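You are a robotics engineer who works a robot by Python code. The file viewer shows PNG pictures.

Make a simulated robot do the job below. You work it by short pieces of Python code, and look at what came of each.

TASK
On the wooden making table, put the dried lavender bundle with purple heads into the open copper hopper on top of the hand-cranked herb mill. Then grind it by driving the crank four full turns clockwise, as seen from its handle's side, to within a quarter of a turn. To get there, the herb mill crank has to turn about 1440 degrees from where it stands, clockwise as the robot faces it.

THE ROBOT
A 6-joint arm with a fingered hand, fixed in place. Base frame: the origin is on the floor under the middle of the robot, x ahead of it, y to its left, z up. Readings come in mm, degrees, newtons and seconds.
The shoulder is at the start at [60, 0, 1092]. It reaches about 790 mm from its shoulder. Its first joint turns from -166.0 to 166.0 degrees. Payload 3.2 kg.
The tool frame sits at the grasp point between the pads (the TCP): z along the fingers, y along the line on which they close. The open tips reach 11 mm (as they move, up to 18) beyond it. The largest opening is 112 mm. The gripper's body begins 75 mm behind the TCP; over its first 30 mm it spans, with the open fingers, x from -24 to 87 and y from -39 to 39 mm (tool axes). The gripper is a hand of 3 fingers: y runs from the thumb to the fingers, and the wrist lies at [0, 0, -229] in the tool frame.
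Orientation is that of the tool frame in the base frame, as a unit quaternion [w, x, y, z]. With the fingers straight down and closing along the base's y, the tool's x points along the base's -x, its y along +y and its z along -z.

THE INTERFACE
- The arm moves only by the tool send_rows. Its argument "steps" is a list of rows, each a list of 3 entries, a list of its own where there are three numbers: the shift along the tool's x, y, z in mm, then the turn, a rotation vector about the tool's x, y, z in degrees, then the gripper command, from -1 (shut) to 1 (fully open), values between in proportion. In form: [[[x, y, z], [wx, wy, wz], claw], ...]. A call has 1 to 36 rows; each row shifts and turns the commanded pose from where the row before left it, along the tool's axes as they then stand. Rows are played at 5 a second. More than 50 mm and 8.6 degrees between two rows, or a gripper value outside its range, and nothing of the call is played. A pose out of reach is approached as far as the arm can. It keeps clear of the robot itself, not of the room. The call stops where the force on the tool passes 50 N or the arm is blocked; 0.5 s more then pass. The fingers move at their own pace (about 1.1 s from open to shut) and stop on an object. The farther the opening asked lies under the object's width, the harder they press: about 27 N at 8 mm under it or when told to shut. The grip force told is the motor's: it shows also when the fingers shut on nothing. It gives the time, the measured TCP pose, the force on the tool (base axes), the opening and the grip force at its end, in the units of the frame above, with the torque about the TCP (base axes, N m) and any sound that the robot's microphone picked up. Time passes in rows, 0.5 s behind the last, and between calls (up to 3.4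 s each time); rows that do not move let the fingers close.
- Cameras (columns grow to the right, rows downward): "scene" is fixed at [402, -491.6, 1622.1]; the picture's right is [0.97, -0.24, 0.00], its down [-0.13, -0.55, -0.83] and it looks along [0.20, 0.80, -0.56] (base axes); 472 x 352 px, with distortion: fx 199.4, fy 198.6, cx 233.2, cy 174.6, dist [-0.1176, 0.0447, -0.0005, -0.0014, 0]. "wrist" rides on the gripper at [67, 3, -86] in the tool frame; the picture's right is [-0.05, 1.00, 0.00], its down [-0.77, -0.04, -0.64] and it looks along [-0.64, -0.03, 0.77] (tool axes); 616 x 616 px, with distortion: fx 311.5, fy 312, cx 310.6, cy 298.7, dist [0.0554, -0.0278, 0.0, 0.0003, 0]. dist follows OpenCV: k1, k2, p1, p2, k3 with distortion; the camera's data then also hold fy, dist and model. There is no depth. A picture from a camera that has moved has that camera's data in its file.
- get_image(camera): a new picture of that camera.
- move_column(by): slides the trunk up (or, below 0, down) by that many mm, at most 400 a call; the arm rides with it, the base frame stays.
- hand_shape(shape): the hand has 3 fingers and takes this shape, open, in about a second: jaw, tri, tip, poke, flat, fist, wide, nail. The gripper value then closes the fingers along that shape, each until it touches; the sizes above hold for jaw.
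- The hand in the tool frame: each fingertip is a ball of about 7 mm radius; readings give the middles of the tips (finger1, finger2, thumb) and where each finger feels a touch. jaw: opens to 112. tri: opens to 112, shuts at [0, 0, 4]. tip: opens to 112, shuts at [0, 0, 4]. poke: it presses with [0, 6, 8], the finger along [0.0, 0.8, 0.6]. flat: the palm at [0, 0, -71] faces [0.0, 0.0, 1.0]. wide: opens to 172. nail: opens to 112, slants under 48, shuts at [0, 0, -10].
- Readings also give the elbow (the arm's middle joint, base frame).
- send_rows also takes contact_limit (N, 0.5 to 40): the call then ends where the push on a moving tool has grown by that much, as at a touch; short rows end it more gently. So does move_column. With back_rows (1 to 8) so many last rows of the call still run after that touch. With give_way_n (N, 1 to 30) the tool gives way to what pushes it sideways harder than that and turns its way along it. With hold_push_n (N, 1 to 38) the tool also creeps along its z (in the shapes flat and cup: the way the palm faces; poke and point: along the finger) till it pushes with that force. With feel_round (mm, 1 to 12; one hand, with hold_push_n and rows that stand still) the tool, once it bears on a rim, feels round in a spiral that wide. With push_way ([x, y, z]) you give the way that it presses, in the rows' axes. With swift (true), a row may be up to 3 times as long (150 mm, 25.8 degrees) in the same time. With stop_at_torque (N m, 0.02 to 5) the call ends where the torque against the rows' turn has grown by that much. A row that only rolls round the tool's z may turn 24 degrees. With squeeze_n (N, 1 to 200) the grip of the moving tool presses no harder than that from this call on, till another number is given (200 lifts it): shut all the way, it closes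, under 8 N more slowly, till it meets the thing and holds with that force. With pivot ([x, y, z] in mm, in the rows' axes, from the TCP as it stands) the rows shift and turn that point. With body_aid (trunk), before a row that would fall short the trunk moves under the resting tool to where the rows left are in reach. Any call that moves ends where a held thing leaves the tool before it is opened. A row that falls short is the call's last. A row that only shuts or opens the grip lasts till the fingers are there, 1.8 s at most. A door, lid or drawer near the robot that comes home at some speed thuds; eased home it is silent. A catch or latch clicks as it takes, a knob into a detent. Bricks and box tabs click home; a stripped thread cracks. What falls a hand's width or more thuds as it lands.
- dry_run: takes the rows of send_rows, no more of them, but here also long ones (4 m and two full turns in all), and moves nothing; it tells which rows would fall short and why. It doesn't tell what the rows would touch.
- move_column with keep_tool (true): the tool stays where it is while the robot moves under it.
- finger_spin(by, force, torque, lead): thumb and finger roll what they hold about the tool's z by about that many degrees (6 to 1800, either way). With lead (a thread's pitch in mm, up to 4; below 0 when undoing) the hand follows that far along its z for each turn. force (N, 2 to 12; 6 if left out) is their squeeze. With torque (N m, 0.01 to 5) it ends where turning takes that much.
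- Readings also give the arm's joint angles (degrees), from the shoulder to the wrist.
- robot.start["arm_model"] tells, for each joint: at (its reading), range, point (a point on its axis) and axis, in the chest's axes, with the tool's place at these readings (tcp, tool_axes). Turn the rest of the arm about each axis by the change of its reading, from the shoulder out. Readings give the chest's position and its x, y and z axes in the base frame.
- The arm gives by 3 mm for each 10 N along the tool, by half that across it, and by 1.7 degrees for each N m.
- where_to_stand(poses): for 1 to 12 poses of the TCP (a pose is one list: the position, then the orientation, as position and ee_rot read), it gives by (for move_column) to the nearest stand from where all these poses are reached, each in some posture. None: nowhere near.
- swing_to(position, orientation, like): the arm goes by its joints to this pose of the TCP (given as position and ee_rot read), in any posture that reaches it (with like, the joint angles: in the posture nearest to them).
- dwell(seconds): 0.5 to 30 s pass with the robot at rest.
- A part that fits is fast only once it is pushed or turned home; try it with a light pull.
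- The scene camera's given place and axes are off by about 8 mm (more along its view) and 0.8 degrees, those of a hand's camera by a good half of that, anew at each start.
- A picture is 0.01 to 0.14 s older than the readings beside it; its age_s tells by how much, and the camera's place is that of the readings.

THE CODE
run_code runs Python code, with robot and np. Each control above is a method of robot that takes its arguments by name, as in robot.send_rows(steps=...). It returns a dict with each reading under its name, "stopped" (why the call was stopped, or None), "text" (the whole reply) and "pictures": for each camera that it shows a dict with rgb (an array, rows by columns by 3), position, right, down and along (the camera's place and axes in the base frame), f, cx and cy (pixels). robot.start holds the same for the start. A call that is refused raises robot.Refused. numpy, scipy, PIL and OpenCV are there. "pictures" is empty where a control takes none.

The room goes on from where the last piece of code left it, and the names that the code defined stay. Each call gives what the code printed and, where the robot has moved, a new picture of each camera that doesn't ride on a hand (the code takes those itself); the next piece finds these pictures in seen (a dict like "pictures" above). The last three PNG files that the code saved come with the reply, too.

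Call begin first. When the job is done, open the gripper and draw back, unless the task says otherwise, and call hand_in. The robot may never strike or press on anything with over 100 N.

Request:
begin()

```text
The code runs in /workdir/runs/start0.
time_s: 0.0
position: [87.9, 265.9, 1308.7]
ee_rot: [-0.001, 0.0, 1.0, 0.002]
ft_force: [-0.1, -0.4, 0.7]
moment: [0.0, 0.01, 0.02]
width: 112.2
grip_force: 0.0
shape: jaw
fingertips: [[9.8, 61.8, 4.4], [-10.5, 61.7, 5.9], [0.3, -62.9, 4.2]]
joint angles: [-84.1, 3.5, 0.0, 58.4, -73.5, 163.3, -79.5]
elbow: [65.3, 54.6, 1385.9]
trunk travel left (down, up): [-575.0, 15.0]
chest position: [0.9, -0.4, 1092.0]
chest axes: [[1.0, 0.0002, 0.0001], [-0.0002, 1.0, -0.0001], [-0.0001, 0.0001, 1.0]]
at 0 s; pictures: scene
```

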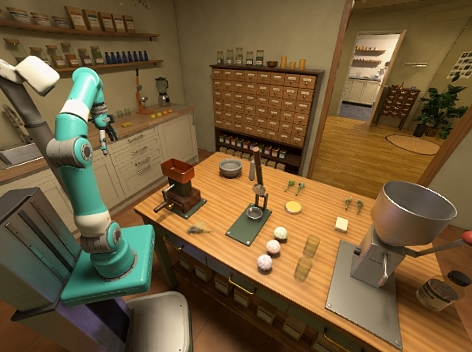

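```python
from PIL import Image
import json
for k,v in robot.start.items():
    if k not in('pictures',): print(k, v)
def save(p,name,scale=1):
    im=Image.fromarray(p['rgb'])
    if scale!=1: im=im.resize((int(im.width*scale),int(im.height*scale)),Image.LANCZOS)
    im.save(name)
r=robot.get_image(camera='scene'); ps=r['pictures']['scene']
print({k:v for k,v in ps.items() if k!='rgb'})
save(ps,'scene.png',3)
r=robot.get_image(camera='wrist'); pw=r['pictures']['wrist']
print({k:v for k,v in pw.items() if k!='rgb'})
save(pw,'wrist.png',1.5)
```

```text
stopped None
text time_s: 0.0
position: [87.9, 265.9, 1308.7]
ee_rot: [-0.001, 0.0, 1.0, 0.002]
ft_force: [-0.1, -0.4, 0.7]
moment: [0.0, 0.01, 0.02]
width: 112.2
grip_force: 0.0
shape: jaw
fingertips: [[9.8, 61.8, 4.4], [-10.5, 61.7, 5.9], [0.3, -62.9, 4.2]]
joint angles: [-84.1, 3.5, 0.0, 58.4, -73.5, 163.3, -79.5]
elbow: [65.3, 54.6, 1385.9]
trunk travel left (down, up): [-575.0, 15.0]
chest position: [0.9, -0.4, 1092.0]
chest axes: [[1.0, 0.0002, 0.0001], [-0.0002, 1.0, -0.0001], [-0.0001, 0.0001, 1.0]]
time_s 0.0
position [87.9, 265.9, 1308.7]
ee_rot [-0.001, 0.0, 1.0, 0.002]
ft_force [-0.1, -0.4, 0.7]
moment [0.0, 0.01, 0.02]
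width 112.2
grip_force 0.0
shape jaw
fingertips [[9.8, 61.8, 4.4], [-10.5, 61.7, 5.9], [0.3, -62.9, 4.2]]
joint angles [-84.1, 3.5, 0.0, 58.4, -73.5, 163.3, -79.5]
elbow [65.3, 54.6, 1385.9]
trunk travel left (down, up) [-575.0, 15.0]
chest position [0.9, -0.4, 1092.0]
chest axes [[1.0, 0.0002, 0.0001], [-0.0002, 1.0, -0.0001], [-0.0001, 0.0001, 1.0]]
arm_model {'at': [-84.09, 3.52, 0.0, 58.44, -73.53, 163.28, -79.46], 'range': [[-164.0, 164.0], [-84.0, 118.0], [0.0, 0.0], [2.0, 147.0], [-164.0, 164.0], [-164.0, 164.0], [-172.0, 172.0]], 'point': [[60.1, -0.1, -152.2], [60.1, -0.1, 0.1], [60.6, 5.3, 88.6], [65.4, 51.5, 293.2], [71.4, 109.1, 362.4], [87.6, 265.0, 446.0], [87.5, 265.2, 376.0]], 'axis': [[-0.0001, 0.0001, -1.0], [-0.9947, 0.103, 0.0001], [0.0, 0.0, 0.0], [-0.9947, 0.103, 0.0001], [0.091, 0.8778, 0.4703], [-0.1585, 0.8528, -0.4976], [-0.0012, 0.0028, -1.0]], 'slides': [False, False, False, False, False, False, False], 'tcp': [87.3, 265.6, 217.2], 'tool_axes': [[-1.0, 0.0006, 0.0012], [0.0006, 1.0, 0.0028], [-0.0012, 0.0028, -1.0]]}
{'position': array([ 402. , -491.6, 1622.1]), 'right': array([ 0.9716, -0.2365,  0.    ]), 'down': array([-0.1336, -0.5489, -0.8251]), 'along': array([ 0.1952,  0.8017, -0.5649]), 'f': 199.4, 'cx': 233.2, 'cy': 174.6, 'fy': 198.6, 'dist': array([-0.1176,  0.0447, -0.0005, -0.0014,  0.    ]), 'model': 'radial', 'age_s': 0.091}
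{'position': array([  20. ,  267.6, 1396.2]), 'right': array([0.0479, 0.9989, 0.0045]), 'down': array([ 0.7716, -0.0398,  0.6348]), 'along': array([ 0.6343, -0.0269, -0.7726]), 'f': 311.5, 'cx': 310.6, 'cy': 298.7, 'fy': 312.0, 'dist': array([ 0.0554, -0.0278,  0.    ,  0.0003,  0.    ]), 'model': 'radial', 'age_s': 0.068}
at 0 s; pictures: scene.png, wrist.png
```

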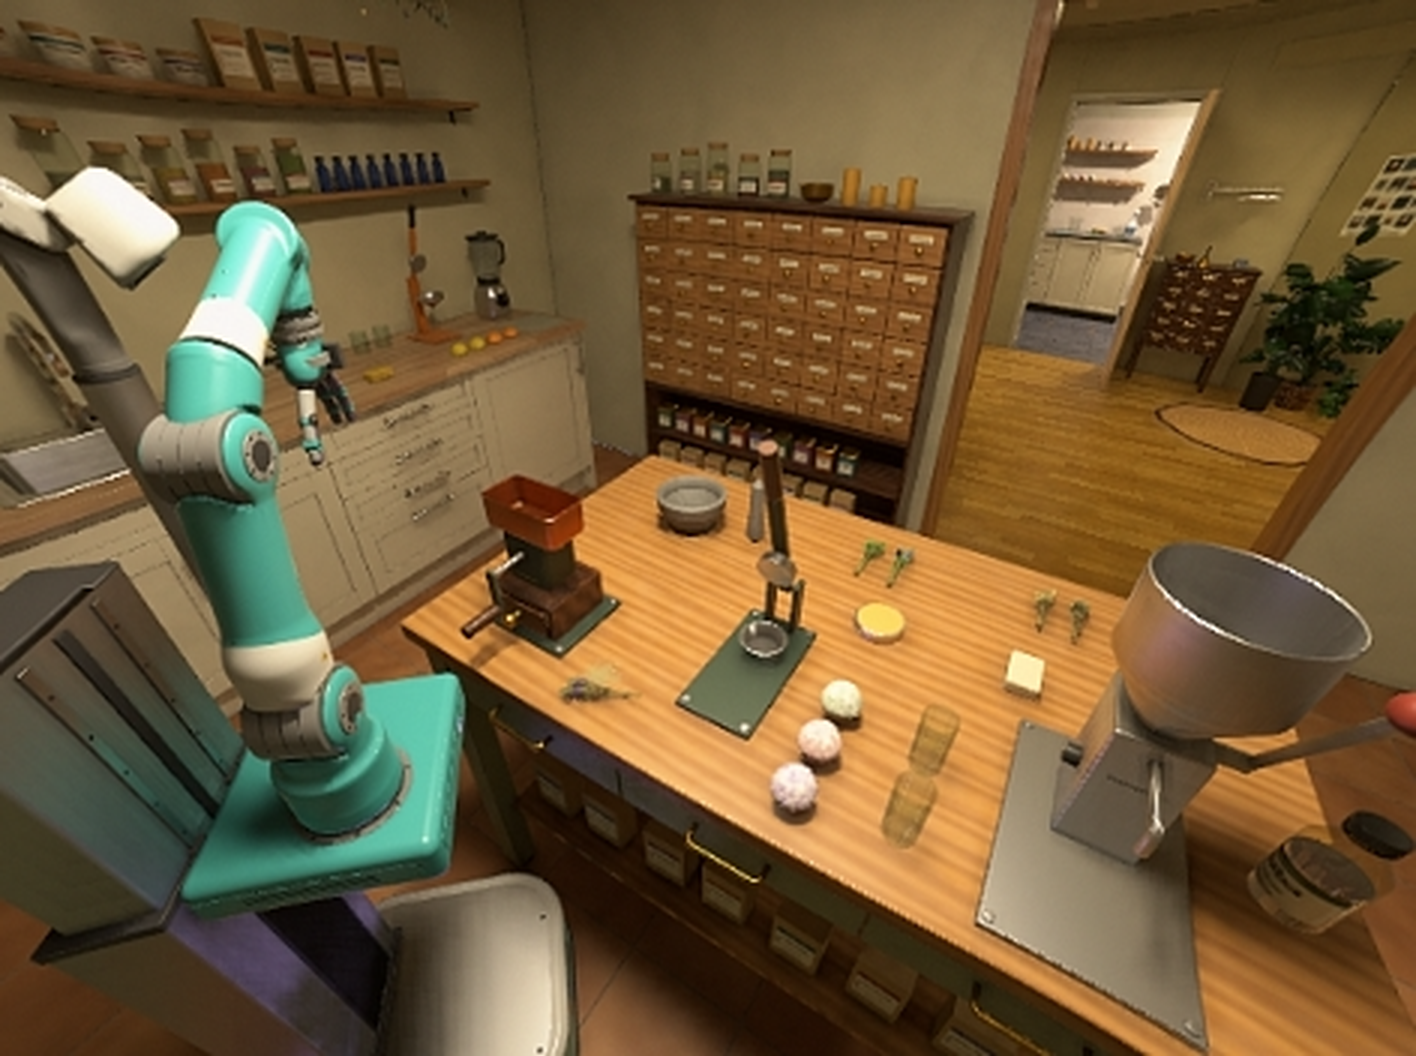

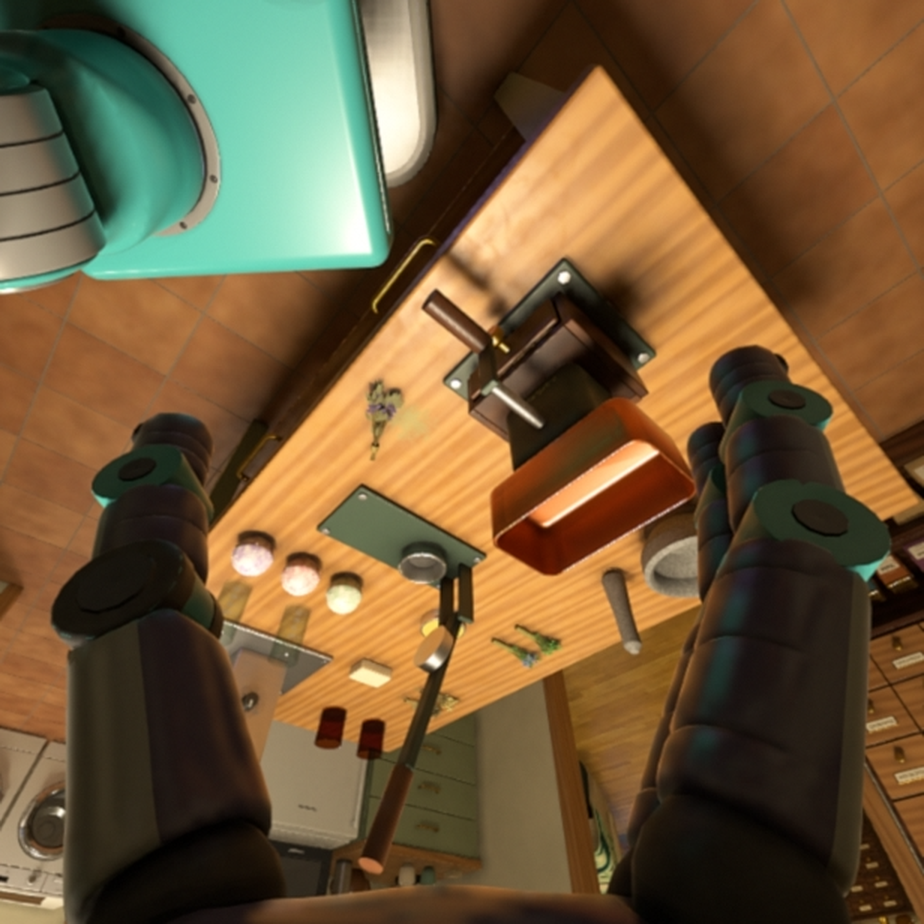

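```python
import cv2
from scipy.spatial.transform import Rotation as Rot
np.set_printoptions(precision=1,suppress=True,linewidth=150)
def KD(p):
    return np.array([[p['f'],0,p['cx']],[0,p.get('fy',p['f']),p['cy']],[0,0,1.]]),np.array(p['dist'],float)
def camR(p):
    M=np.array([p['right'],p['down'],p['along']],float).T
    u,s,vt=np.linalg.svd(M); return u@vt
def ray(p,uv,s=1):
    K,D=KD(p)
    u=(np.array(uv,float)+0.5)/s-0.5
    n=cv2.undistortPointsIter(u.reshape(1,1,2),K,D,None,None,(cv2.TERM_CRITERIA_COUNT,50,0)).ravel()
    d=camR(p)@np.array([n[0],n[1],1.]); return np.array(p['position'],float),d/np.linalg.norm(d)
def tri(rays):
    A=np.zeros((3,3));b=np.zeros(3)
    for o,d in rays:
        P=np.eye(3)-np.outer(d,d);A+=P;b+=P@o
    x=np.linalg.solve(A,b)
    return x,np.array([np.linalg.norm(np.cross(x-o,d)) for o,d in rays])
def onz(p,uv,z,s=1):
    o,d=ray(p,uv,s); return o+d*(z-o[2])/d[2]
def proj(p,X,s=1):
    K,D=KD(p); X=np.atleast_2d(np.array(X,float))
    Xc=(X-np.array(p['position']))@camR(p)
    uv,_=cv2.projectPoints(Xc,np.zeros(3),np.zeros(3),K,D)
    return (uv.reshape(-1,2)+0.5)*s-0.5
pts={'corner':((403,625),(598,67)),'screwFR':((558,650),(456,383)),'lav':((592,688),(381,405)),'lavstem':((634,696),(373,458)),
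'handle_end':((467,632),(431,300)),'press screw':((687,698),(362,494)),'ball1':((793,787),(252,554)),'hopFR':((547,524),(492,500)),'hopBR':((583,499),(555,573)),'hopBL':((515,477),(695,490)),'shaft in':((520,557),(540,423)),'hub':((492,575),(490,387)),'lever':((768,447),(371,866))}
for k,(a,b) in pts.items():
    print(k,*tri([ray(ps,a,3),ray(pw,b,1.5)]))
ps0,pw0=ps,pw
```

```text
corner [ 43.9 389.6 862.8] [10.8 10.8]
screwFR [333.4 243.3 886.7] [2.4 2.4]
lav [374.4 145.2 881.8] [11.2 11.2]
lavstem [445.3 116.8 890.7] [0.6 0.6]
handle_end [198.4 231.4 965.3] [7.2 7.2]
press screw [520.1  89.5 891.5] [3.8 3.8]
ball1 [ 618.8 -103.4  914.9] [1.5 1.5]
hopFR [ 342.3  284.8 1101.1] [14.9 14.9]
hopBR [ 410.6  337.5 1118.7] [0.5 0.5]
hopBL [ 302.3  443.7 1117. ] [1. 1.]
shaft in [ 295.8  329.1 1027.6] [1.3 1.3]
hub [ 251.6  282.  1032.6] [3.8 3.8]
lever [ 643.2  140.7 1285.7] [4.3 4.3]
at 0 s; pictures: none, as the robot has not moved
```

```python
def q2R(q): return Rot.from_quat([q[1],q[2],q[3],q[0]]).as_matrix()
def R2q(R):
    q=Rot.from_matrix(R).as_quat(); return [float(q[3]),float(q[0]),float(q[1]),float(q[2])]
R0=np.diag([-1.,1,-1])
def Rz(a): return Rot.from_euler('z',a,degrees=True).as_matrix()
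def Ry(a): return Rot.from_euler('y',a,degrees=True).as_matrix()
def Rx(a): return Rot.from_euler('x',a,degrees=True).as_matrix()
def down(yaw,pitch=0): return Rz(yaw)@Ry(pitch)@R0   # pitch>0: fingers lean back toward the camera side
S={'pos':np.array(robot.start['position']),'R':q2R(robot.start['ee_rot']),'g':1.0}
def upd(r):
    S['pos']=np.array(r['position'],float);S['R']=q2R(r['ee_rot']);S['last']=r
    return r
def brief(r):
    print('t',r['time_s'],'pos',r['position'],'q',r['ee_rot'],'F',r['ft_force'],'M',r['moment'],'w',r['width'],'gf',r['grip_force'],'J',r['joint angles'],'stopped',r['stopped'])
def rows_through(poses,g,p0=None,Ra=None):
    p=S['pos'].copy() if p0 is None else np.array(p0,float); R=S['R'].copy() if Ra is None else Ra
    rows=[]
    for i,(pn,Rn) in enumerate(poses):
        d=R.T@(np.array(pn)-p); w=Rot.from_matrix(R.T@Rn).as_rotvec(degrees=True)
        gi=g[i] if hasattr(g,'__len__') else g
        rows.append([[float(x) for x in d],[float(x) for x in w],float(gi)]); p=np.array(pn,float);R=Rn
    return rows
def line(p1,R1=None,step=30,astep=6,p0=None,Ra=None):
    p0=S['pos'] if p0 is None else np.array(p0,float); Ra=S['R'] if Ra is None else Ra
    R1=Ra if R1 is None else R1; p1=np.array(p1,float)
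    w=Rot.from_matrix(Ra.T@R1).as_rotvec()
    n=int(max(1,np.ceil(np.linalg.norm(p1-p0)/step),np.ceil(np.degrees(np.linalg.norm(w))/astep)))
    return [(p0+(p1-p0)*i/n,Ra@Rot.from_rotvec(w*i/n).as_matrix()) for i in range(1,n+1)]
def go(p1,R1=None,g=None,step=30,astep=6,hold=1,**kw):
    if g is not None: S['g']=g
    ps_=line(p1,R1,step,astep); ps_+= [ps_[-1]]*hold
    rows=rows_through(ps_,S['g'])
    for i in range(0,len(rows),36):
        r=upd(robot.send_rows(steps=rows[i:i+36],**kw))
        if r['stopped']: break
    brief(r); return r
def dry(p1,R1=None,step=30,astep=6):
    rows=rows_through(line(p1,R1,step,astep),S['g'])
    print(robot.dry_run(steps=rows)['text'])
views={}
def look(name,scale=1.5):
    r=robot.get_image(camera='wrist'); p=r['pictures']['wrist']; views[name]=p; save(p,name+'.png',scale); return p
def crop(p,name,box,scale):
    im=Image.fromarray(p['rgb']).crop(box); im=im.resize((int(im.width*scale),int(im.height*scale)),Image.BICUBIC); im.save(name)
dry([230,170,1230],down(45,15))
```

```text
every row is in reach
fingertips at the last pose, as now bent (base frame): [[178.0, 206.0, 1228.0], [191.0, 219.0, 1223.0], [273.0, 124.0, 1227.0]]
at 0 s; pictures: scene
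```

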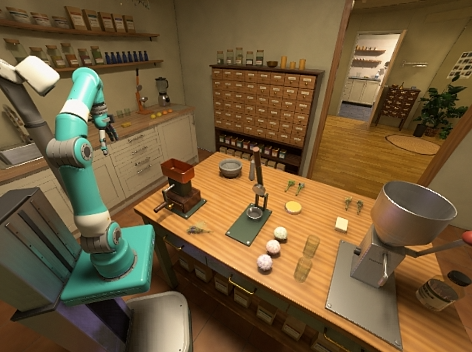

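```python
go([230,170,1230],down(45,15))
look('v1')
```

```text
t 2.2 pos [229.7, 170.8, 1230.3] q [-0.121, -0.38, 0.916, -0.048] F [0.1, -0.3, -0.2] M [0.02, -0.01, -0.02] w 112.2 gf 0.0 J [-45.0, 2.0, 0.0, 81.1, -58.4, 146.2, -148.7] stopped None
at 2 s; pictures: scene, v1.png
```

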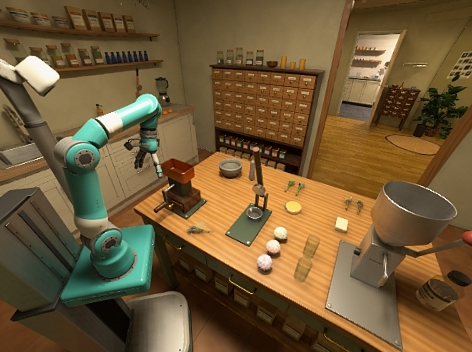

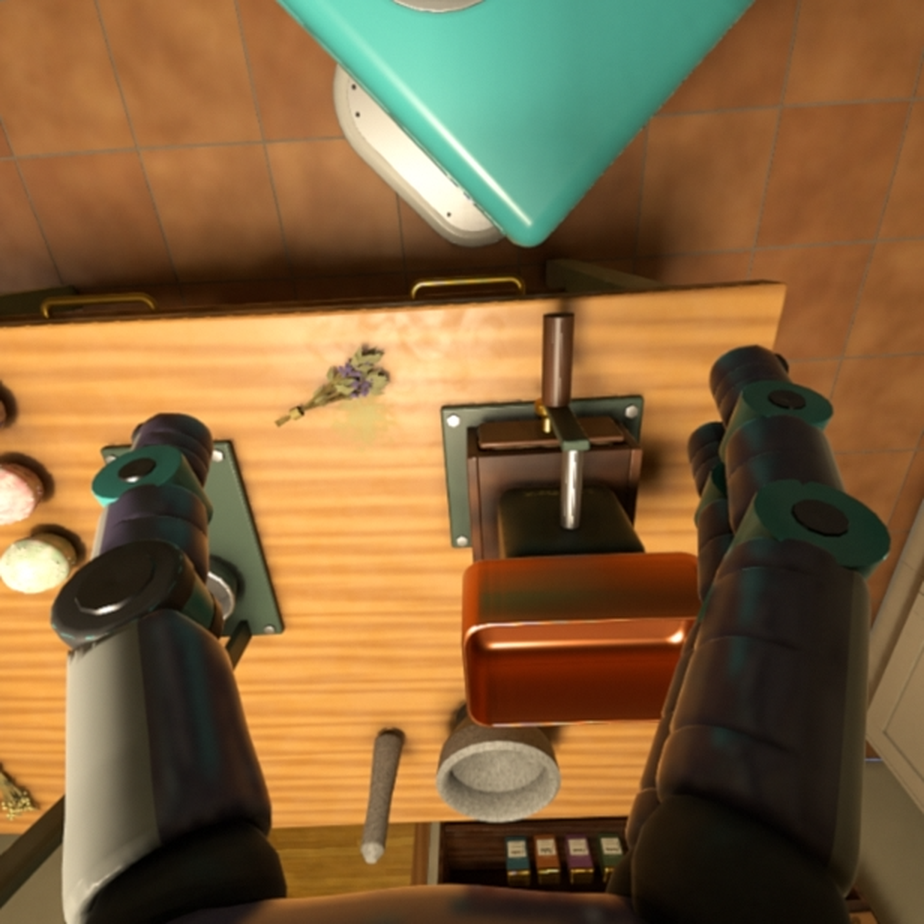

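```python
go([330,345,1230],down(40,25))
look('v2')
go([400,200,1200],down(20,20))
look('v3')
crop(pw0,'other.png',(260,390,400,490),6)
```

```text
t 3.2 pos [257.5, 218.7, 1229.7] q [-0.144, -0.367, 0.917, -0.057] F [0.1, 0.6, 1.1] M [-0.01, 0.01, 0.0] w 112.2 gf 0.1 J [-47.1, 15.9, 0.0, 63.7, -73.3, 164.3, -160.6] stopped None
t 4.0 pos [285.8, 214.4, 1222.5] q [-0.147, -0.33, 0.931, -0.049] F [0.0, -0.6, 0.2] M [-0.03, 0.0, 0.02] w 112.2 gf 0.0 J [-42.5, 19.4, 0.0, 60.3, -73.1, 164.2, -160.5] stopped None
at 4 s; pictures: scene, v2.png, v3.png, other.png
```

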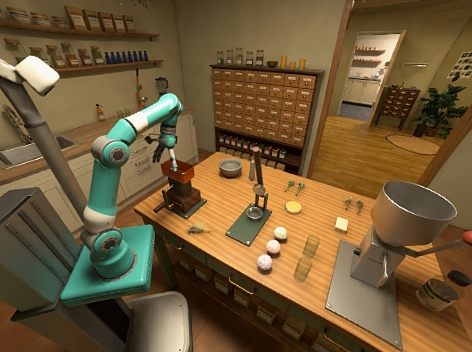

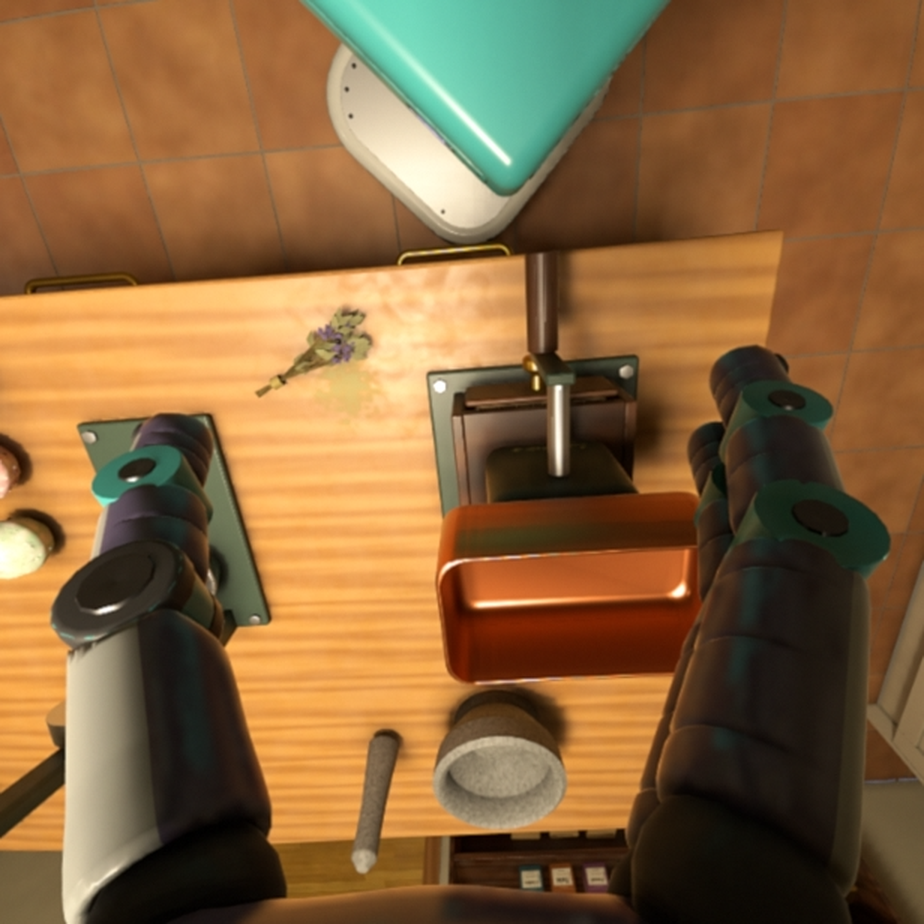

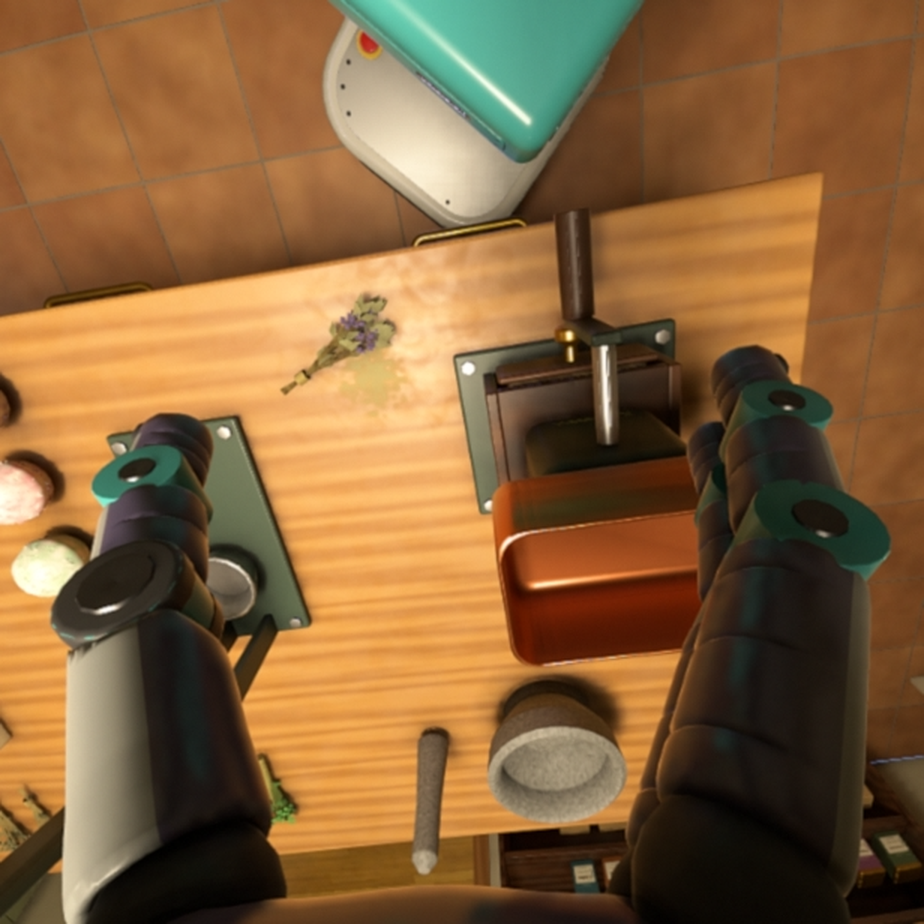

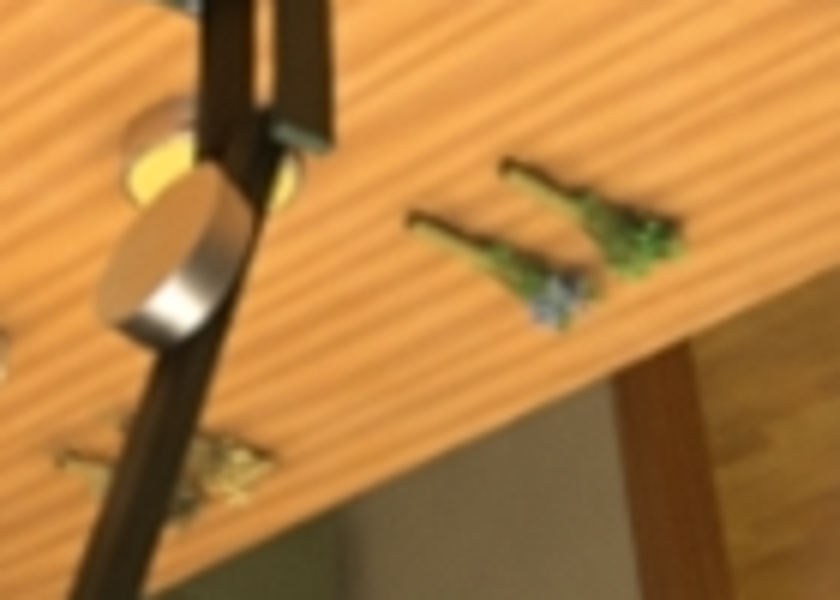

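```python
print(S['last']['text'])
am=robot.start['arm_model']
AT=np.array(am['at']);PT=np.array(am['point']);AX=np.array(am['axis']);RG=np.array(am['range'])
idx=[0,1,3,4,5,6]
def fk(q,chest=None,all_=False):
    chest=np.array(S['last']['chest position']) if chest is None else np.array(chest)
    R=np.eye(3);t=np.zeros(3);pts=[]
    for i in idx:
        a=AX[i]/np.linalg.norm(AX[i]);Ri=Rot.from_rotvec(a*np.radians(q[i]-AT[i])).as_matrix()
        pts.append(R@PT[i]+t+chest)
        t=t+R@(PT[i]-Ri@PT[i]);R=R@Ri
    T=np.array(am['tool_axes']).T; u,s,vt=np.linalg.svd(T);T=u@vt
    out=(R@np.array(am['tcp'])+t+chest,R@T)
    return out+(np.array(pts),) if all_ else out
p,R=fk(S['last']['joint angles']);print(p,S['pos'],Rot.from_matrix(R.T@S['R']).magnitude()*57.3)
from scipy.optimize import least_squares
def ik(p,R,q0,chest=None):
    q0=np.array(q0,float)
    def f(x):
        q=q0.copy();q[idx]=x;pp,RR=fk(q,chest)
        return np.r_[pp-p,Rot.from_matrix(R.T@RR).as_rotvec()*300]
    s=least_squares(f,q0[idx],method='lm');q=q0.copy();q[idx]=s.x
    return q,np.linalg.norm(s.fun)
def plan(poses,q0=None,chest=None,verbose=True,every=1):
    q=np.array(S['last']['joint angles'] if q0 is None else q0,float);out=[]
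    for i,(p,R) in enumerate(poses):
        q,e=ik(np.array(p,float),R,q,chest);m=np.min(np.minimum(q-RG[:,0],RG[:,1]-q)[idx]);out.append((q,e,m))
        if verbose and (i%every==0 or i==len(poses)-1): print(np.array(p),q,round(e,1),round(m,1))
    return out
V=views
obs={'screwFR':[(pw0,(456,383)),(V['v1'],(453,421)),(V['v2'],(440,386)),(V['v3'],(468,369))],
'screwFL':[(pw0,(565,277)),(V['v1'],(633,411)),(V['v2'],(627,371)),(V['v3'],(663,337))],
'corner':[(pw0,(598,66)),(V['v1'],(786,284)),(V['v2'],(783,231)),(V['v3'],(822,173))],
'stem':[(pw0,(373,459)),(V['v1'],(277,423)),(V['v2'],(257,394)),(V['v3'],(282,391))],
'tie':[(pw0,(375,446)),(V['v1'],(296,412)),(V['v2'],(278,382)),(V['v3'],(301,377))],
'purple':[(pw0,(381,409)),(V['v1'],(353,379)),(V['v2'],(336,343)),(V['v3'],(359,333))],
'hend':[(pw0,(431,300)),(V['v1'],(559,316)),(V['v2'],(541,254)),(V['v3'],(572,211))],
'shaftin':[(pw0,(540,424)),(V['v1'],(570,525)),(V['v2'],(559,472)),(V['v3'],(607,441))],
}
for k,o in obs.items(): print(k,*tri([ray(p,uv,1.5) for p,uv in o]))
```

```text
time_s: 4.0
position: [285.8, 214.4, 1222.5]
ee_rot: [-0.147, -0.33, 0.931, -0.049]
ft_force: [0.0, -0.6, 0.2]
moment: [-0.03, 0.0, 0.02]
width: 112.2
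grip_force: 0.0
shape: jaw
fingertips: [[9.8, 61.8, 4.4], [-10.5, 61.7, 5.9], [0.3, -62.9, 4.2]]
joint angles: [-42.5, 19.4, 0.0, 60.3, -73.1, 164.2, -160.5]
elbow: [156.6, 89.4, 1359.8]
out of reach, approached as far as the arm can: row 2 (row 2: joint 5 at its end (1 is at the shoulder); short by 29.0 mm and 5.0 degrees)
joints allow a turn about the tool's z of: [330.0, -10.0]
trunk travel left (down, up): [-575.0, 15.0]
chest position: [1.1, -0.4, 1092.0]
chest axes: [[1.0, 0.0, -0.0002], [0.0, 1.0, -0.0001], [0.0002, 0.0001, 1.0]]
[ 287.3  213.3 1222.1] [ 285.8  214.4 1222.5] 0.18836483344934302
screwFR [332.9 244.1 886.3] [2.5 1.7 1.4 1.1]
screwFL [204.5 368.2 890.3] [1.2 1.  1.3 1.3]
corner [ 34.2 383.7 872. ] [1.5 2.3 1.3 1.7]
stem [462.3 113.  875.2] [1.5 1.6 0.9 1.1]
tie [438.8 120.9 874.7] [2.4 1.7 2.  1. ]
purple [365.3 143.9 888.9] [2.5 1.7 2.  1.2]
hend [191.6 228.5 966.6] [0.6 1.5 0.5 0.8]
shaftin [ 290.   328.2 1036.5] [1.4 0.9 1.4 1.1]
at 4 s; pictures: none, as the robot has not moved
```

```python
print('to bundle view'); plan(line([400,130,1150],down(-17,0))+line([400,130,900],down(-17,0),p0=[400,130,1150],Ra=down(-17,0)),every=3)
print('hopper'); plan(line([350,365,1200],down(-45,0)),every=3)
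for pitch in (0,-15,-30):
    print('crank',pitch)
    a=np.array([np.cos(np.radians(46)),np.sin(np.radians(46)),0]);b=np.array([a[1],-a[0],0])
    c=np.array([222,255,1036.])
    plan([(c+70*(b*np.sin(t)+np.array([0,0,1])*np.cos(t)),down(46,pitch)) for t in np.radians(np.arange(0,360,45))])
```

```text
to bundle view
[ 297.2  206.  1215.2] [ -40.2   18.     0.    63.5  -62.6  152.7 -146.9] 0.0 11.3
[ 331.5  180.6 1193.5] [ -33.    15.1    0.    71.5  -46.8  131.6 -121.3] 0.0 32.4
[ 365.7  155.3 1171.8] [ -26.6   13.5    0.    77.8  -37.6  115.5 -101.5] 0.0 48.5
[ 400.  130. 1150.] [-21.1  13.    0.   83.  -31.3 101.2 -83.2] 0.0 62.8
[ 400.   130.  1066.7] [-21.1  15.2   0.   98.4 -22.3  78.6 -74.2] 0.0 48.6
[400.  130.  983.3] [-21.1  21.8   0.  108.2 -15.6  58.4 -67.5] 0.0 38.8
[400. 130. 900.] [-21.1  32.2   0.  113.  -10.4  40.4 -62.3] 0.0 34.0
hopper
[ 290.1  224.4 1221. ] [ -42.9   20.8    0.    58.2  -70.4  162.6 -152.6] 0.0 1.4
[ 302.9  254.6 1216.5] [ -43.9   25.1    0.    51.5  -64.   157.7 -129.4] 0.0 6.3
[ 315.8  284.7 1212. ] [ -45.5   29.8    0.    44.1  -60.1  154.  -107.5] 0.0 10.0
[ 328.6  314.8 1207.5] [-47.5  35.7   0.   34.  -61.6 154.8 -89.5] 0.0 9.2
[ 341.4  344.9 1203. ] [  -49.9    45.6     0.     15.8 -1527.9  1620.1 -1535.2] 3.4 -1456.1
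[ 350.  365. 1200.] [  -51.7    47.3     0.     13.9 -1547.7  1638.1 -1541. ] 11.6 -1474.1
crank 0
[ 222.  255. 1106.] [ -57.8    1.9    0.   106.8  -24.5   84.6 -102.6] 0.0 40.2
[ 257.6  220.6 1085.5] [ -48.4    1.7    0.   111.7  -22.3   78.8 -109.9] 0.0 35.3
[ 272.4  206.4 1036. ] [ -44.4    5.2    0.   119.   -17.8   65.5 -109.4] 0.0 28.0
[257.6 220.6 986.5] [ -48.4   10.6    0.   124.6  -13.8   52.3 -101.4] 0.0 22.4
[222. 255. 966.] [-57.8  14.2   0.  124.9 -12.4  47.5 -90.6] 0.0 22.1
[186.4 289.4 986.5] [-66.7  13.8   0.  119.9 -14.3  54.1 -83.7] 0.0 27.1
[ 171.6  303.6 1036. ] [-70.1  10.1   0.  112.5 -18.4  67.3 -84.4] 0.0 34.5
[ 186.4  289.4 1085.5] [-66.7   5.4   0.  107.2 -22.7  79.7 -92. ] 0.0 39.8
crank -15
[ 222.  255. 1106.] [-60.7  -8.8   0.  119.9 -21.9  63.8 -90.4] 0.0 27.1
[ 257.6  220.6 1085.5] [ -49.    -9.1    0.   124.9  -16.4   57.6 -101.8] 0.0 22.1
[ 272.4  206.4 1036. ] [ -44.    -4.8    0.   132.4  -10.5   43.5 -103.8] 0.0 14.6
[257.6 220.6 986.5] [-49.    1.9   0.  138.3  -9.2  28.8 -92.7] 0.0 8.7
[222. 255. 966.] [-60.7   6.5   0.  138.6 -16.8  23.9 -71.8] 0.0 8.4
[186.4 289.4 986.5] [-71.2   6.    0.  133.1 -21.9  32.4 -61.7] 0.0 13.9
[ 171.6  303.6 1036. ] [-75.2   1.5   0.  125.5 -23.5  47.1 -65.4] 0.0 21.5
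[ 186.4  289.4 1085.5] [-71.2  -4.4   0.  120.1 -24.1  59.5 -76.3] 0.0 26.9
crank -30
[ 222.  255. 1106.] [-64.9 -18.1   0.  133.1 -26.7  43.5 -72.4] 0.0 13.9
[ 257.6  220.6 1085.5] [-49.9 -18.6   0.  138.2 -12.9  35.4 -92.3] 0.0 8.8
[ 272.4  206.4 1036. ] [ -43.4  -12.8    0.   145.9   -0.6   19.6 -101.3] 0.0 1.1
[257.6 220.6 986.5] [-49.9  -3.5   0.  151.9 -49.9   3.  -38.2] 0.0 -4.9
[222. 255. 966.] [ -64.9    2.9    0.   151.7 -112.2   11.4   33.2] 0.0 -4.7
[186.4 289.4 986.5] [-77.6   1.9   0.  145.6 -72.5  19.    0.1] 0.0 1.4
[ 171.6  303.6 1036. ] [-82.1  -4.4   0.  137.9 -48.1  31.5 -29. ] 0.0 9.1
[ 186.4  289.4 1085.5] [-77.6 -12.1   0.  132.9 -37.3  41.8 -50.8] 0.0 14.1
at 4 s; pictures: none, as the robot has not moved
```

```python
go([400,130,1170],down(-17,0))
go([385,135,1020],down(-17,0))
look('v4')
go([400,130,960],down(-17,0))
look('v5')
```

```text
t 6.3 pos [398.5, 129.9, 1168.6] q [0.0, 0.152, 0.988, -0.003] F [-0.4, 0.3, -0.2] M [0.0, -0.03, -0.04] w 112.2 gf 0.1 J [-20.9, 13.4, 0.0, 78.4, -34.2, 107.0, -85.8] stopped None
t 7.9 pos [386.1, 134.3, 1019.7] q [0.0, 0.146, 0.989, 0.002] F [-0.8, 0.3, 0.1] M [0.0, 0.02, -0.02] w 112.2 gf 0.1 J [-22.2, 16.5, 0.0, 107.3, -17.8, 65.8, -69.0] stopped None
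t 8.9 pos [401.2, 129.5, 961.7] q [0.0, 0.146, 0.989, 0.002] F [-0.5, -0.4, -0.5] M [0.01, 0.0, 0.03] w 112.2 gf 0.1 J [-20.8, 24.4, 0.0, 109.8, -13.9, 53.4, -66.7] stopped None
at 9 s; pictures: scene, v4.png, v5.png
```

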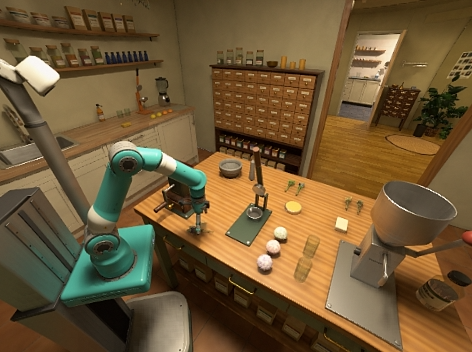

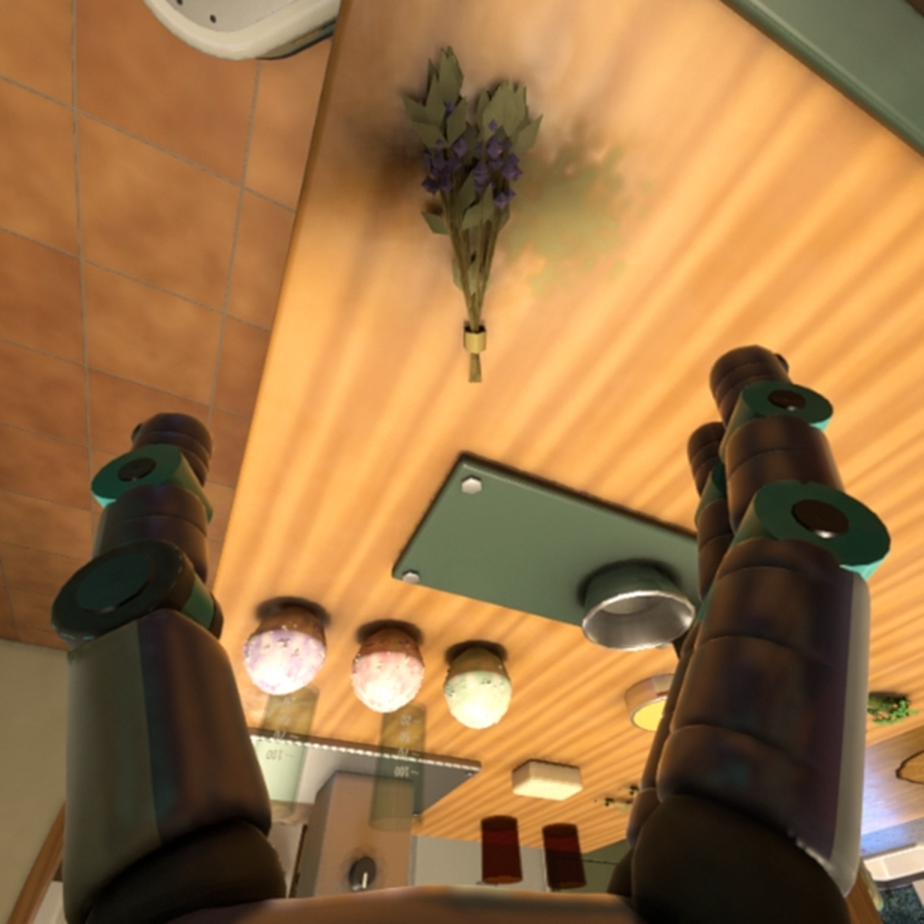

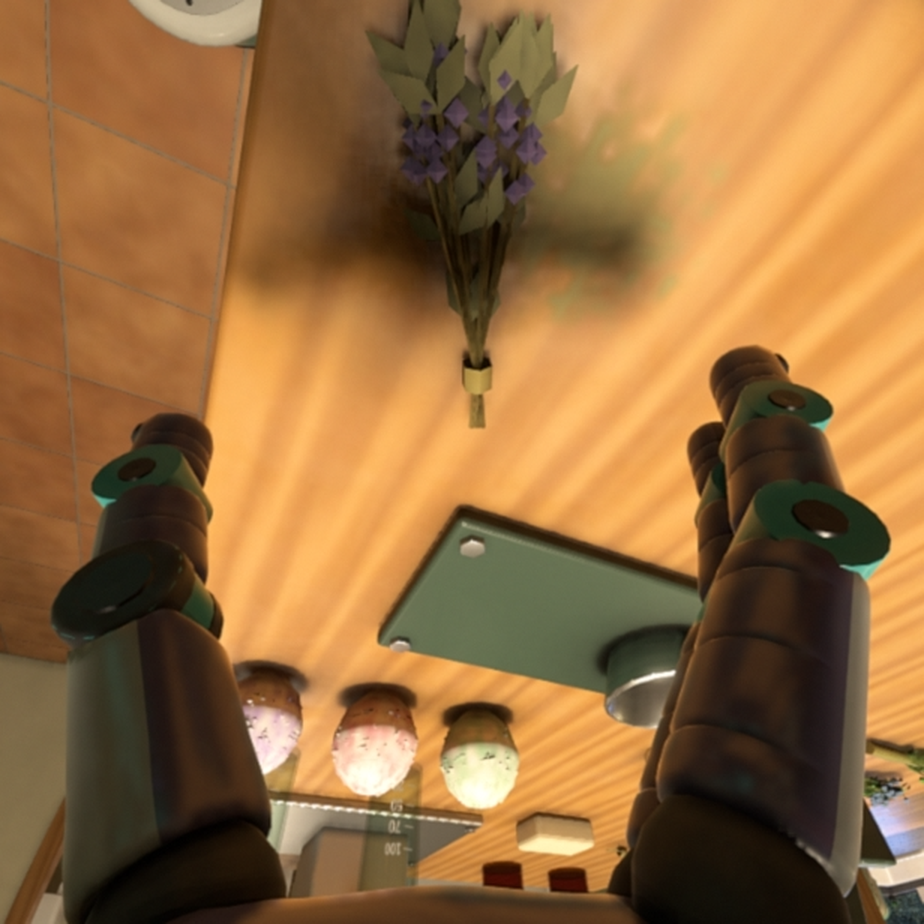

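```python
obs['stem']+= [(V['v4'],(475,381)),(V['v5'],(477,427))]
obs['tie']+= [(V['v4'],(475,340)),(V['v5'],(478,378))]
obs['leafR']=[(V['v4'],(542,114)),(V['v5'],(579,64)),(V['v3'],(398,327))]
obs['leafL']=[(V['v4'],(402,94)),(V['v5'],(365,30))]
obs['bud']=[(V['v4'],(502,199)),(V['v5'],(517,189))]
obs['bud2']=[(V['v4'],(493,126)),(V['v5'],(505,79))]
obs['pscrew']=[(V['v4'],(471,485)),(V['v5'],(472,546)),(pw0,(362,494)),(V['v3'],(224,432)),(V['v1'],(217,455))]
obs['pcorner']=[(V['v4'],(464,455)),(V['v5'],(462,508)),(V['v3'],(236,417)),(V['v1'],(229,440))]
for k in ['stem','tie','leafR','leafL','bud','bud2','pscrew','pcorner']: print(k,*tri([ray(p,uv,1.5) for p,uv in obs[k]]))
print('tip',onz(V['v4'],(448,46),880,1.5))
plan(line([400,130,1020],down(-17,0))+line([400,130,1020],down(75,0),p0=[400,130,1020],Ra=down(-17,0)),every=4);
```

```text
stem [461.  113.3 875.7] [1.1 2.2 1.  1.8 4.  0.7]
tie [436.4 121.5 876.9] [2.1 2.5 1.7 2.2 4.1 0.2]
leafR [344.7 174.6 898.7] [3.1 4.2 7.2]
leafL [325.6 131.1 901.1] [0.9 0.9]
bud [372.4 155.4 881.4] [0.5 0.5]
bud2 [345.7 159.1 888.1] [0. 0.]
pscrew [528.8  87.  883.5] [2.1 2.4 4.6 1.8 2.9]
pcorner [517.9  86.2 866.5] [3.4 1.8 1.1 1.8]
tip [318.7 150.9 880. ]
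[400.6 129.8 990.9] [-20.9  21.1   0.  107.4 -16.   60.2 -68.4] 0.0 39.6
[ 400.  130. 1020.] [-21.1  18.4   0.  104.4 -18.3  67.1 -87.5] 0.0 42.6
[ 400.  130. 1020.] [ -21.1   18.4    0.   104.4  -18.3   67.1 -110.5] 0.0 42.6
[ 400.  130. 1020.] [ -21.1   18.4    0.   104.4  -18.3   67.1 -133.5] 0.0 38.5
[ 400.  130. 1020.] [ -21.1   18.4    0.   104.4  -18.3   67.1 -156.5] 0.0 15.5
[ 400.  130. 1020.] [ -21.1   18.4    0.   104.4  -18.3   67.1 -162.3] 0.0 9.7
at 9 s; pictures: none, as the robot has not moved
```

```python
def lean(R,ang,az):  # lean the fingers' direction toward azimuth az by ang
    ax=np.array([np.sin(np.radians(az)),-np.cos(np.radians(az)),0]);return Rot.from_rotvec(ax*np.radians(ang)).as_matrix()@R
Rh=lean(down(-45),20,45);print(Rh[:,2]*10)
P=line([400,130,1210],lean(down(-30),12,30))+line([360,355,1210],Rh,p0=[400,130,1210],Ra=lean(down(-30),12,30))
plan(P,every=3);
```

```text
[ 2.4  2.4 -9.4]
[401.1 129.6 989.3] [-20.6  20.5   0.  108.8 -14.7  57.6 -67. ] 0.0 38.2
[ 400.7  129.7 1072.1] [-20.1  11.2   0.  102.9 -18.2  71.3 -67.7] 0.0 44.1
[ 400.3  129.9 1154.8] [-19.8   5.8   0.   92.1 -23.3  86.7 -68.8] 0.0 54.9
[ 395.   158.1 1210. ] [-24.1   5.3   0.   81.3 -27.4  96.9 -63.5] 0.0 65.7
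[ 380.   242.5 1210. ] [-36.7   9.2   0.   76.9 -27.   93.5 -43.9] 0.0 70.1
[ 365.   326.9 1210. ] [-47.7  16.5   0.   67.7 -28.5  91.9 -26.5] 0.0 65.7
[ 360.  355. 1210.] [-50.9  19.7   0.   63.2 -29.5  92.2 -21.4] 0.0 61.2
at 9 s; pictures: none, as the robot has not moved
```

```python
go([400,130,1210],lean(down(-30),12,30))
go([360,355,1210],Rh,hold=3)
look('v6')
go([320,395,1220],Rh,hold=3)
look('v7')
```

```text
t 11.4 pos [400.4, 131.8, 1208.7] q [0.077, 0.258, 0.961, 0.069] F [0.4, -0.2, 0.0] M [0.01, -0.01, 0.0] w 112.2 gf 0.0 J [-20.2, 4.9, 0.0, 81.7, -28.5, 98.1, -69.8] stopped None
t 13.6 pos [359.1, 354.6, 1210.7] q [0.065, 0.377, 0.91, 0.161] F [-0.4, -0.9, -0.7] M [0.02, -0.04, 0.02] w 112.2 gf 0.0 J [-50.5, 19.5, 0.0, 63.6, -29.1, 92.0, -21.8] stopped None
t 14.8 pos [320.0, 393.1, 1219.4] q [0.065, 0.377, 0.91, 0.161] F [-0.8, 0.4, -0.2] M [-0.03, 0.0, 0.03] w 112.2 gf 0.1 J [-58.7, 22.7, 0.0, 56.4, -34.3, 97.8, -16.3] stopped None
at 15 s; pictures: scene, v6.png, v7.png
```

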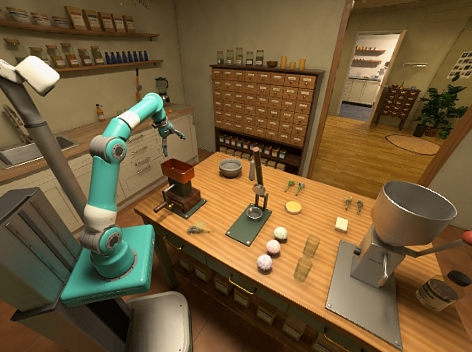

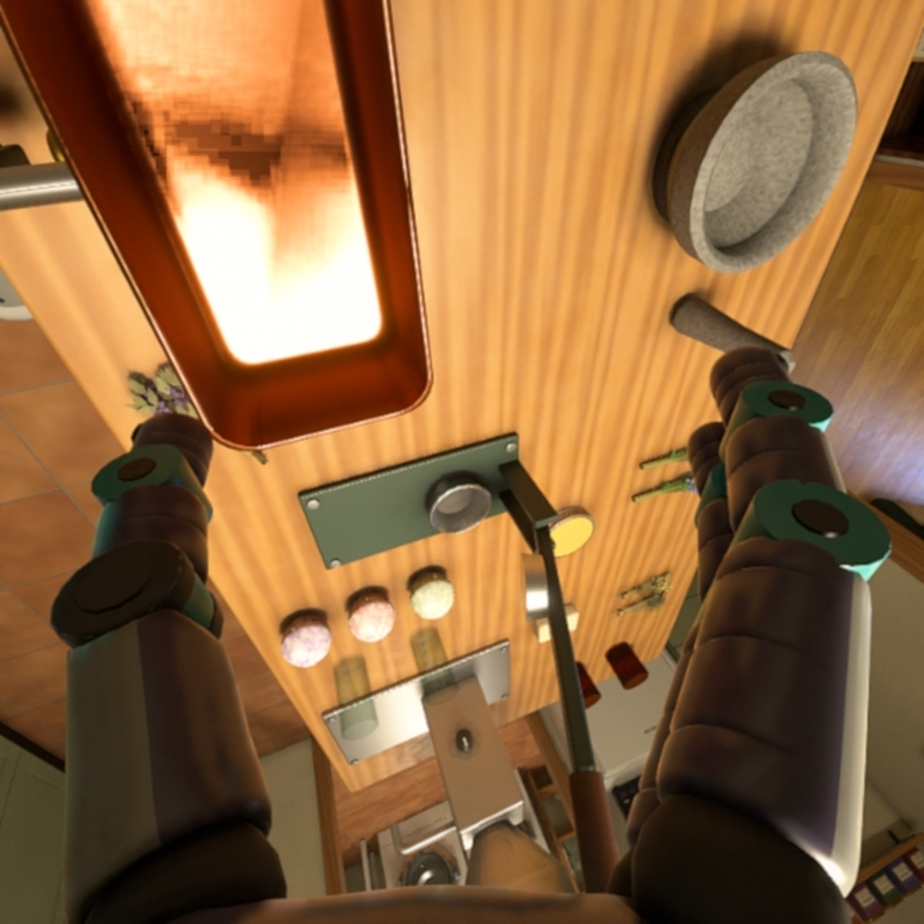

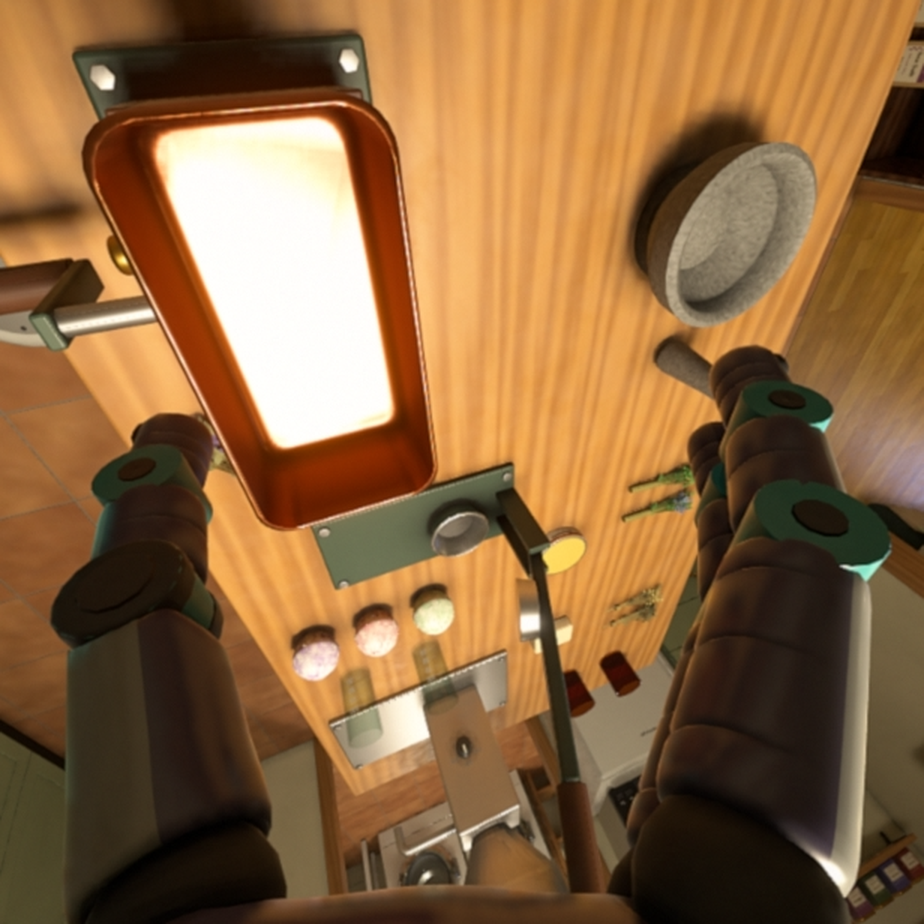

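```python
V['v0']=pw0
rim={'v7':[(88,160),(95,130),(120,113),(220,105),(340,98),(375,112),(396,150),(415,300),(434,460),(425,487),(350,509),(285,526),(258,515),(175,345),(120,225)],
'v6':[(5,30),(100,225),(200,420),(240,447),(330,430),(410,408),(429,380),(410,200),(388,10)],
'v1':[(465,640),(485,626),(580,621),(680,617),(468,690),(490,724),(580,721),(650,719)],
'v2':[(440,578),(462,562),(570,553),(680,547),(443,640),(470,682),(570,678),(660,673)],
'v3':[(499,555),(525,534),(600,523),(680,514),(508,620),(535,665),(600,659),(670,652)],
'v0':[(494,540),(550,502),(630,443),(660,452),(696,490),(620,537),(555,573),(520,562)]}
def sdf(x,P):
    cx,cy,z,yaw,ha,hb,rr=x
    L=(P[:,:2]-[cx,cy])@Rz(yaw)[:2,:2];d=np.abs(L)-[ha-rr,hb-rr]
    return np.linalg.norm(np.maximum(d,0),axis=1)+np.minimum(d.max(1),0)-rr
def f(x): return sdf(x,np.array([onz(V[k],uv,x[2],1.5) for k in rim for uv in rim[k]]))
s=least_squares(f,[330,365,1118,45,43,80,12]);print(s.x,np.abs(s.fun).max(),s.fun.std());hop=s.x
print('floor',tri([ray(V['v7'],(277,447),1.5),ray(V['v6'],(238,364),1.5)]),tri([ray(V['v7'],(394,420),1.5),ray(V['v6'],(382,336),1.5)]))
for uv in [(277,447),(394,420),(152,133),(340,117)]: print(onz(V['v7'],uv,1070,1.5))
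obs['shaftout']=[(pw0,(494,388)),(V['v1'],(572,449)),(V['v2'],(559,384)),(V['v3'],(603,345)),(V['v7'],(58,322))]
obs['screwFL']+=[(V['v7'],(102,77))]
for k in ['shaftout','screwFL']: print(k,*tri([ray(p,uv,1.5) for p,uv in obs[k]]))
```

```text
[ 313.8  357.6 1134.    46.2   40.5   79.8   16.1] 5.238036674748621 2.305813609622366
floor (array([ 338.4,  286.4, 1080.5]), array([0.4, 0.4])) (array([ 382.2,  332.9, 1084.3]), array([0.1, 0.1]))
[ 342.7  280.4 1070. ]
[ 390.7  327.3 1070. ]
[ 239.7  383.5 1070. ]
[ 287.2  431.5 1070. ]
shaftout [ 244.   282.7 1041.4] [0.7 3.7 1.  2.7 6.5]
screwFL [203.1 365.9 896.2] [1.1 2.5 0.9 3.  4.7]
at 15 s; pictures: none, as the robot has not moved
```

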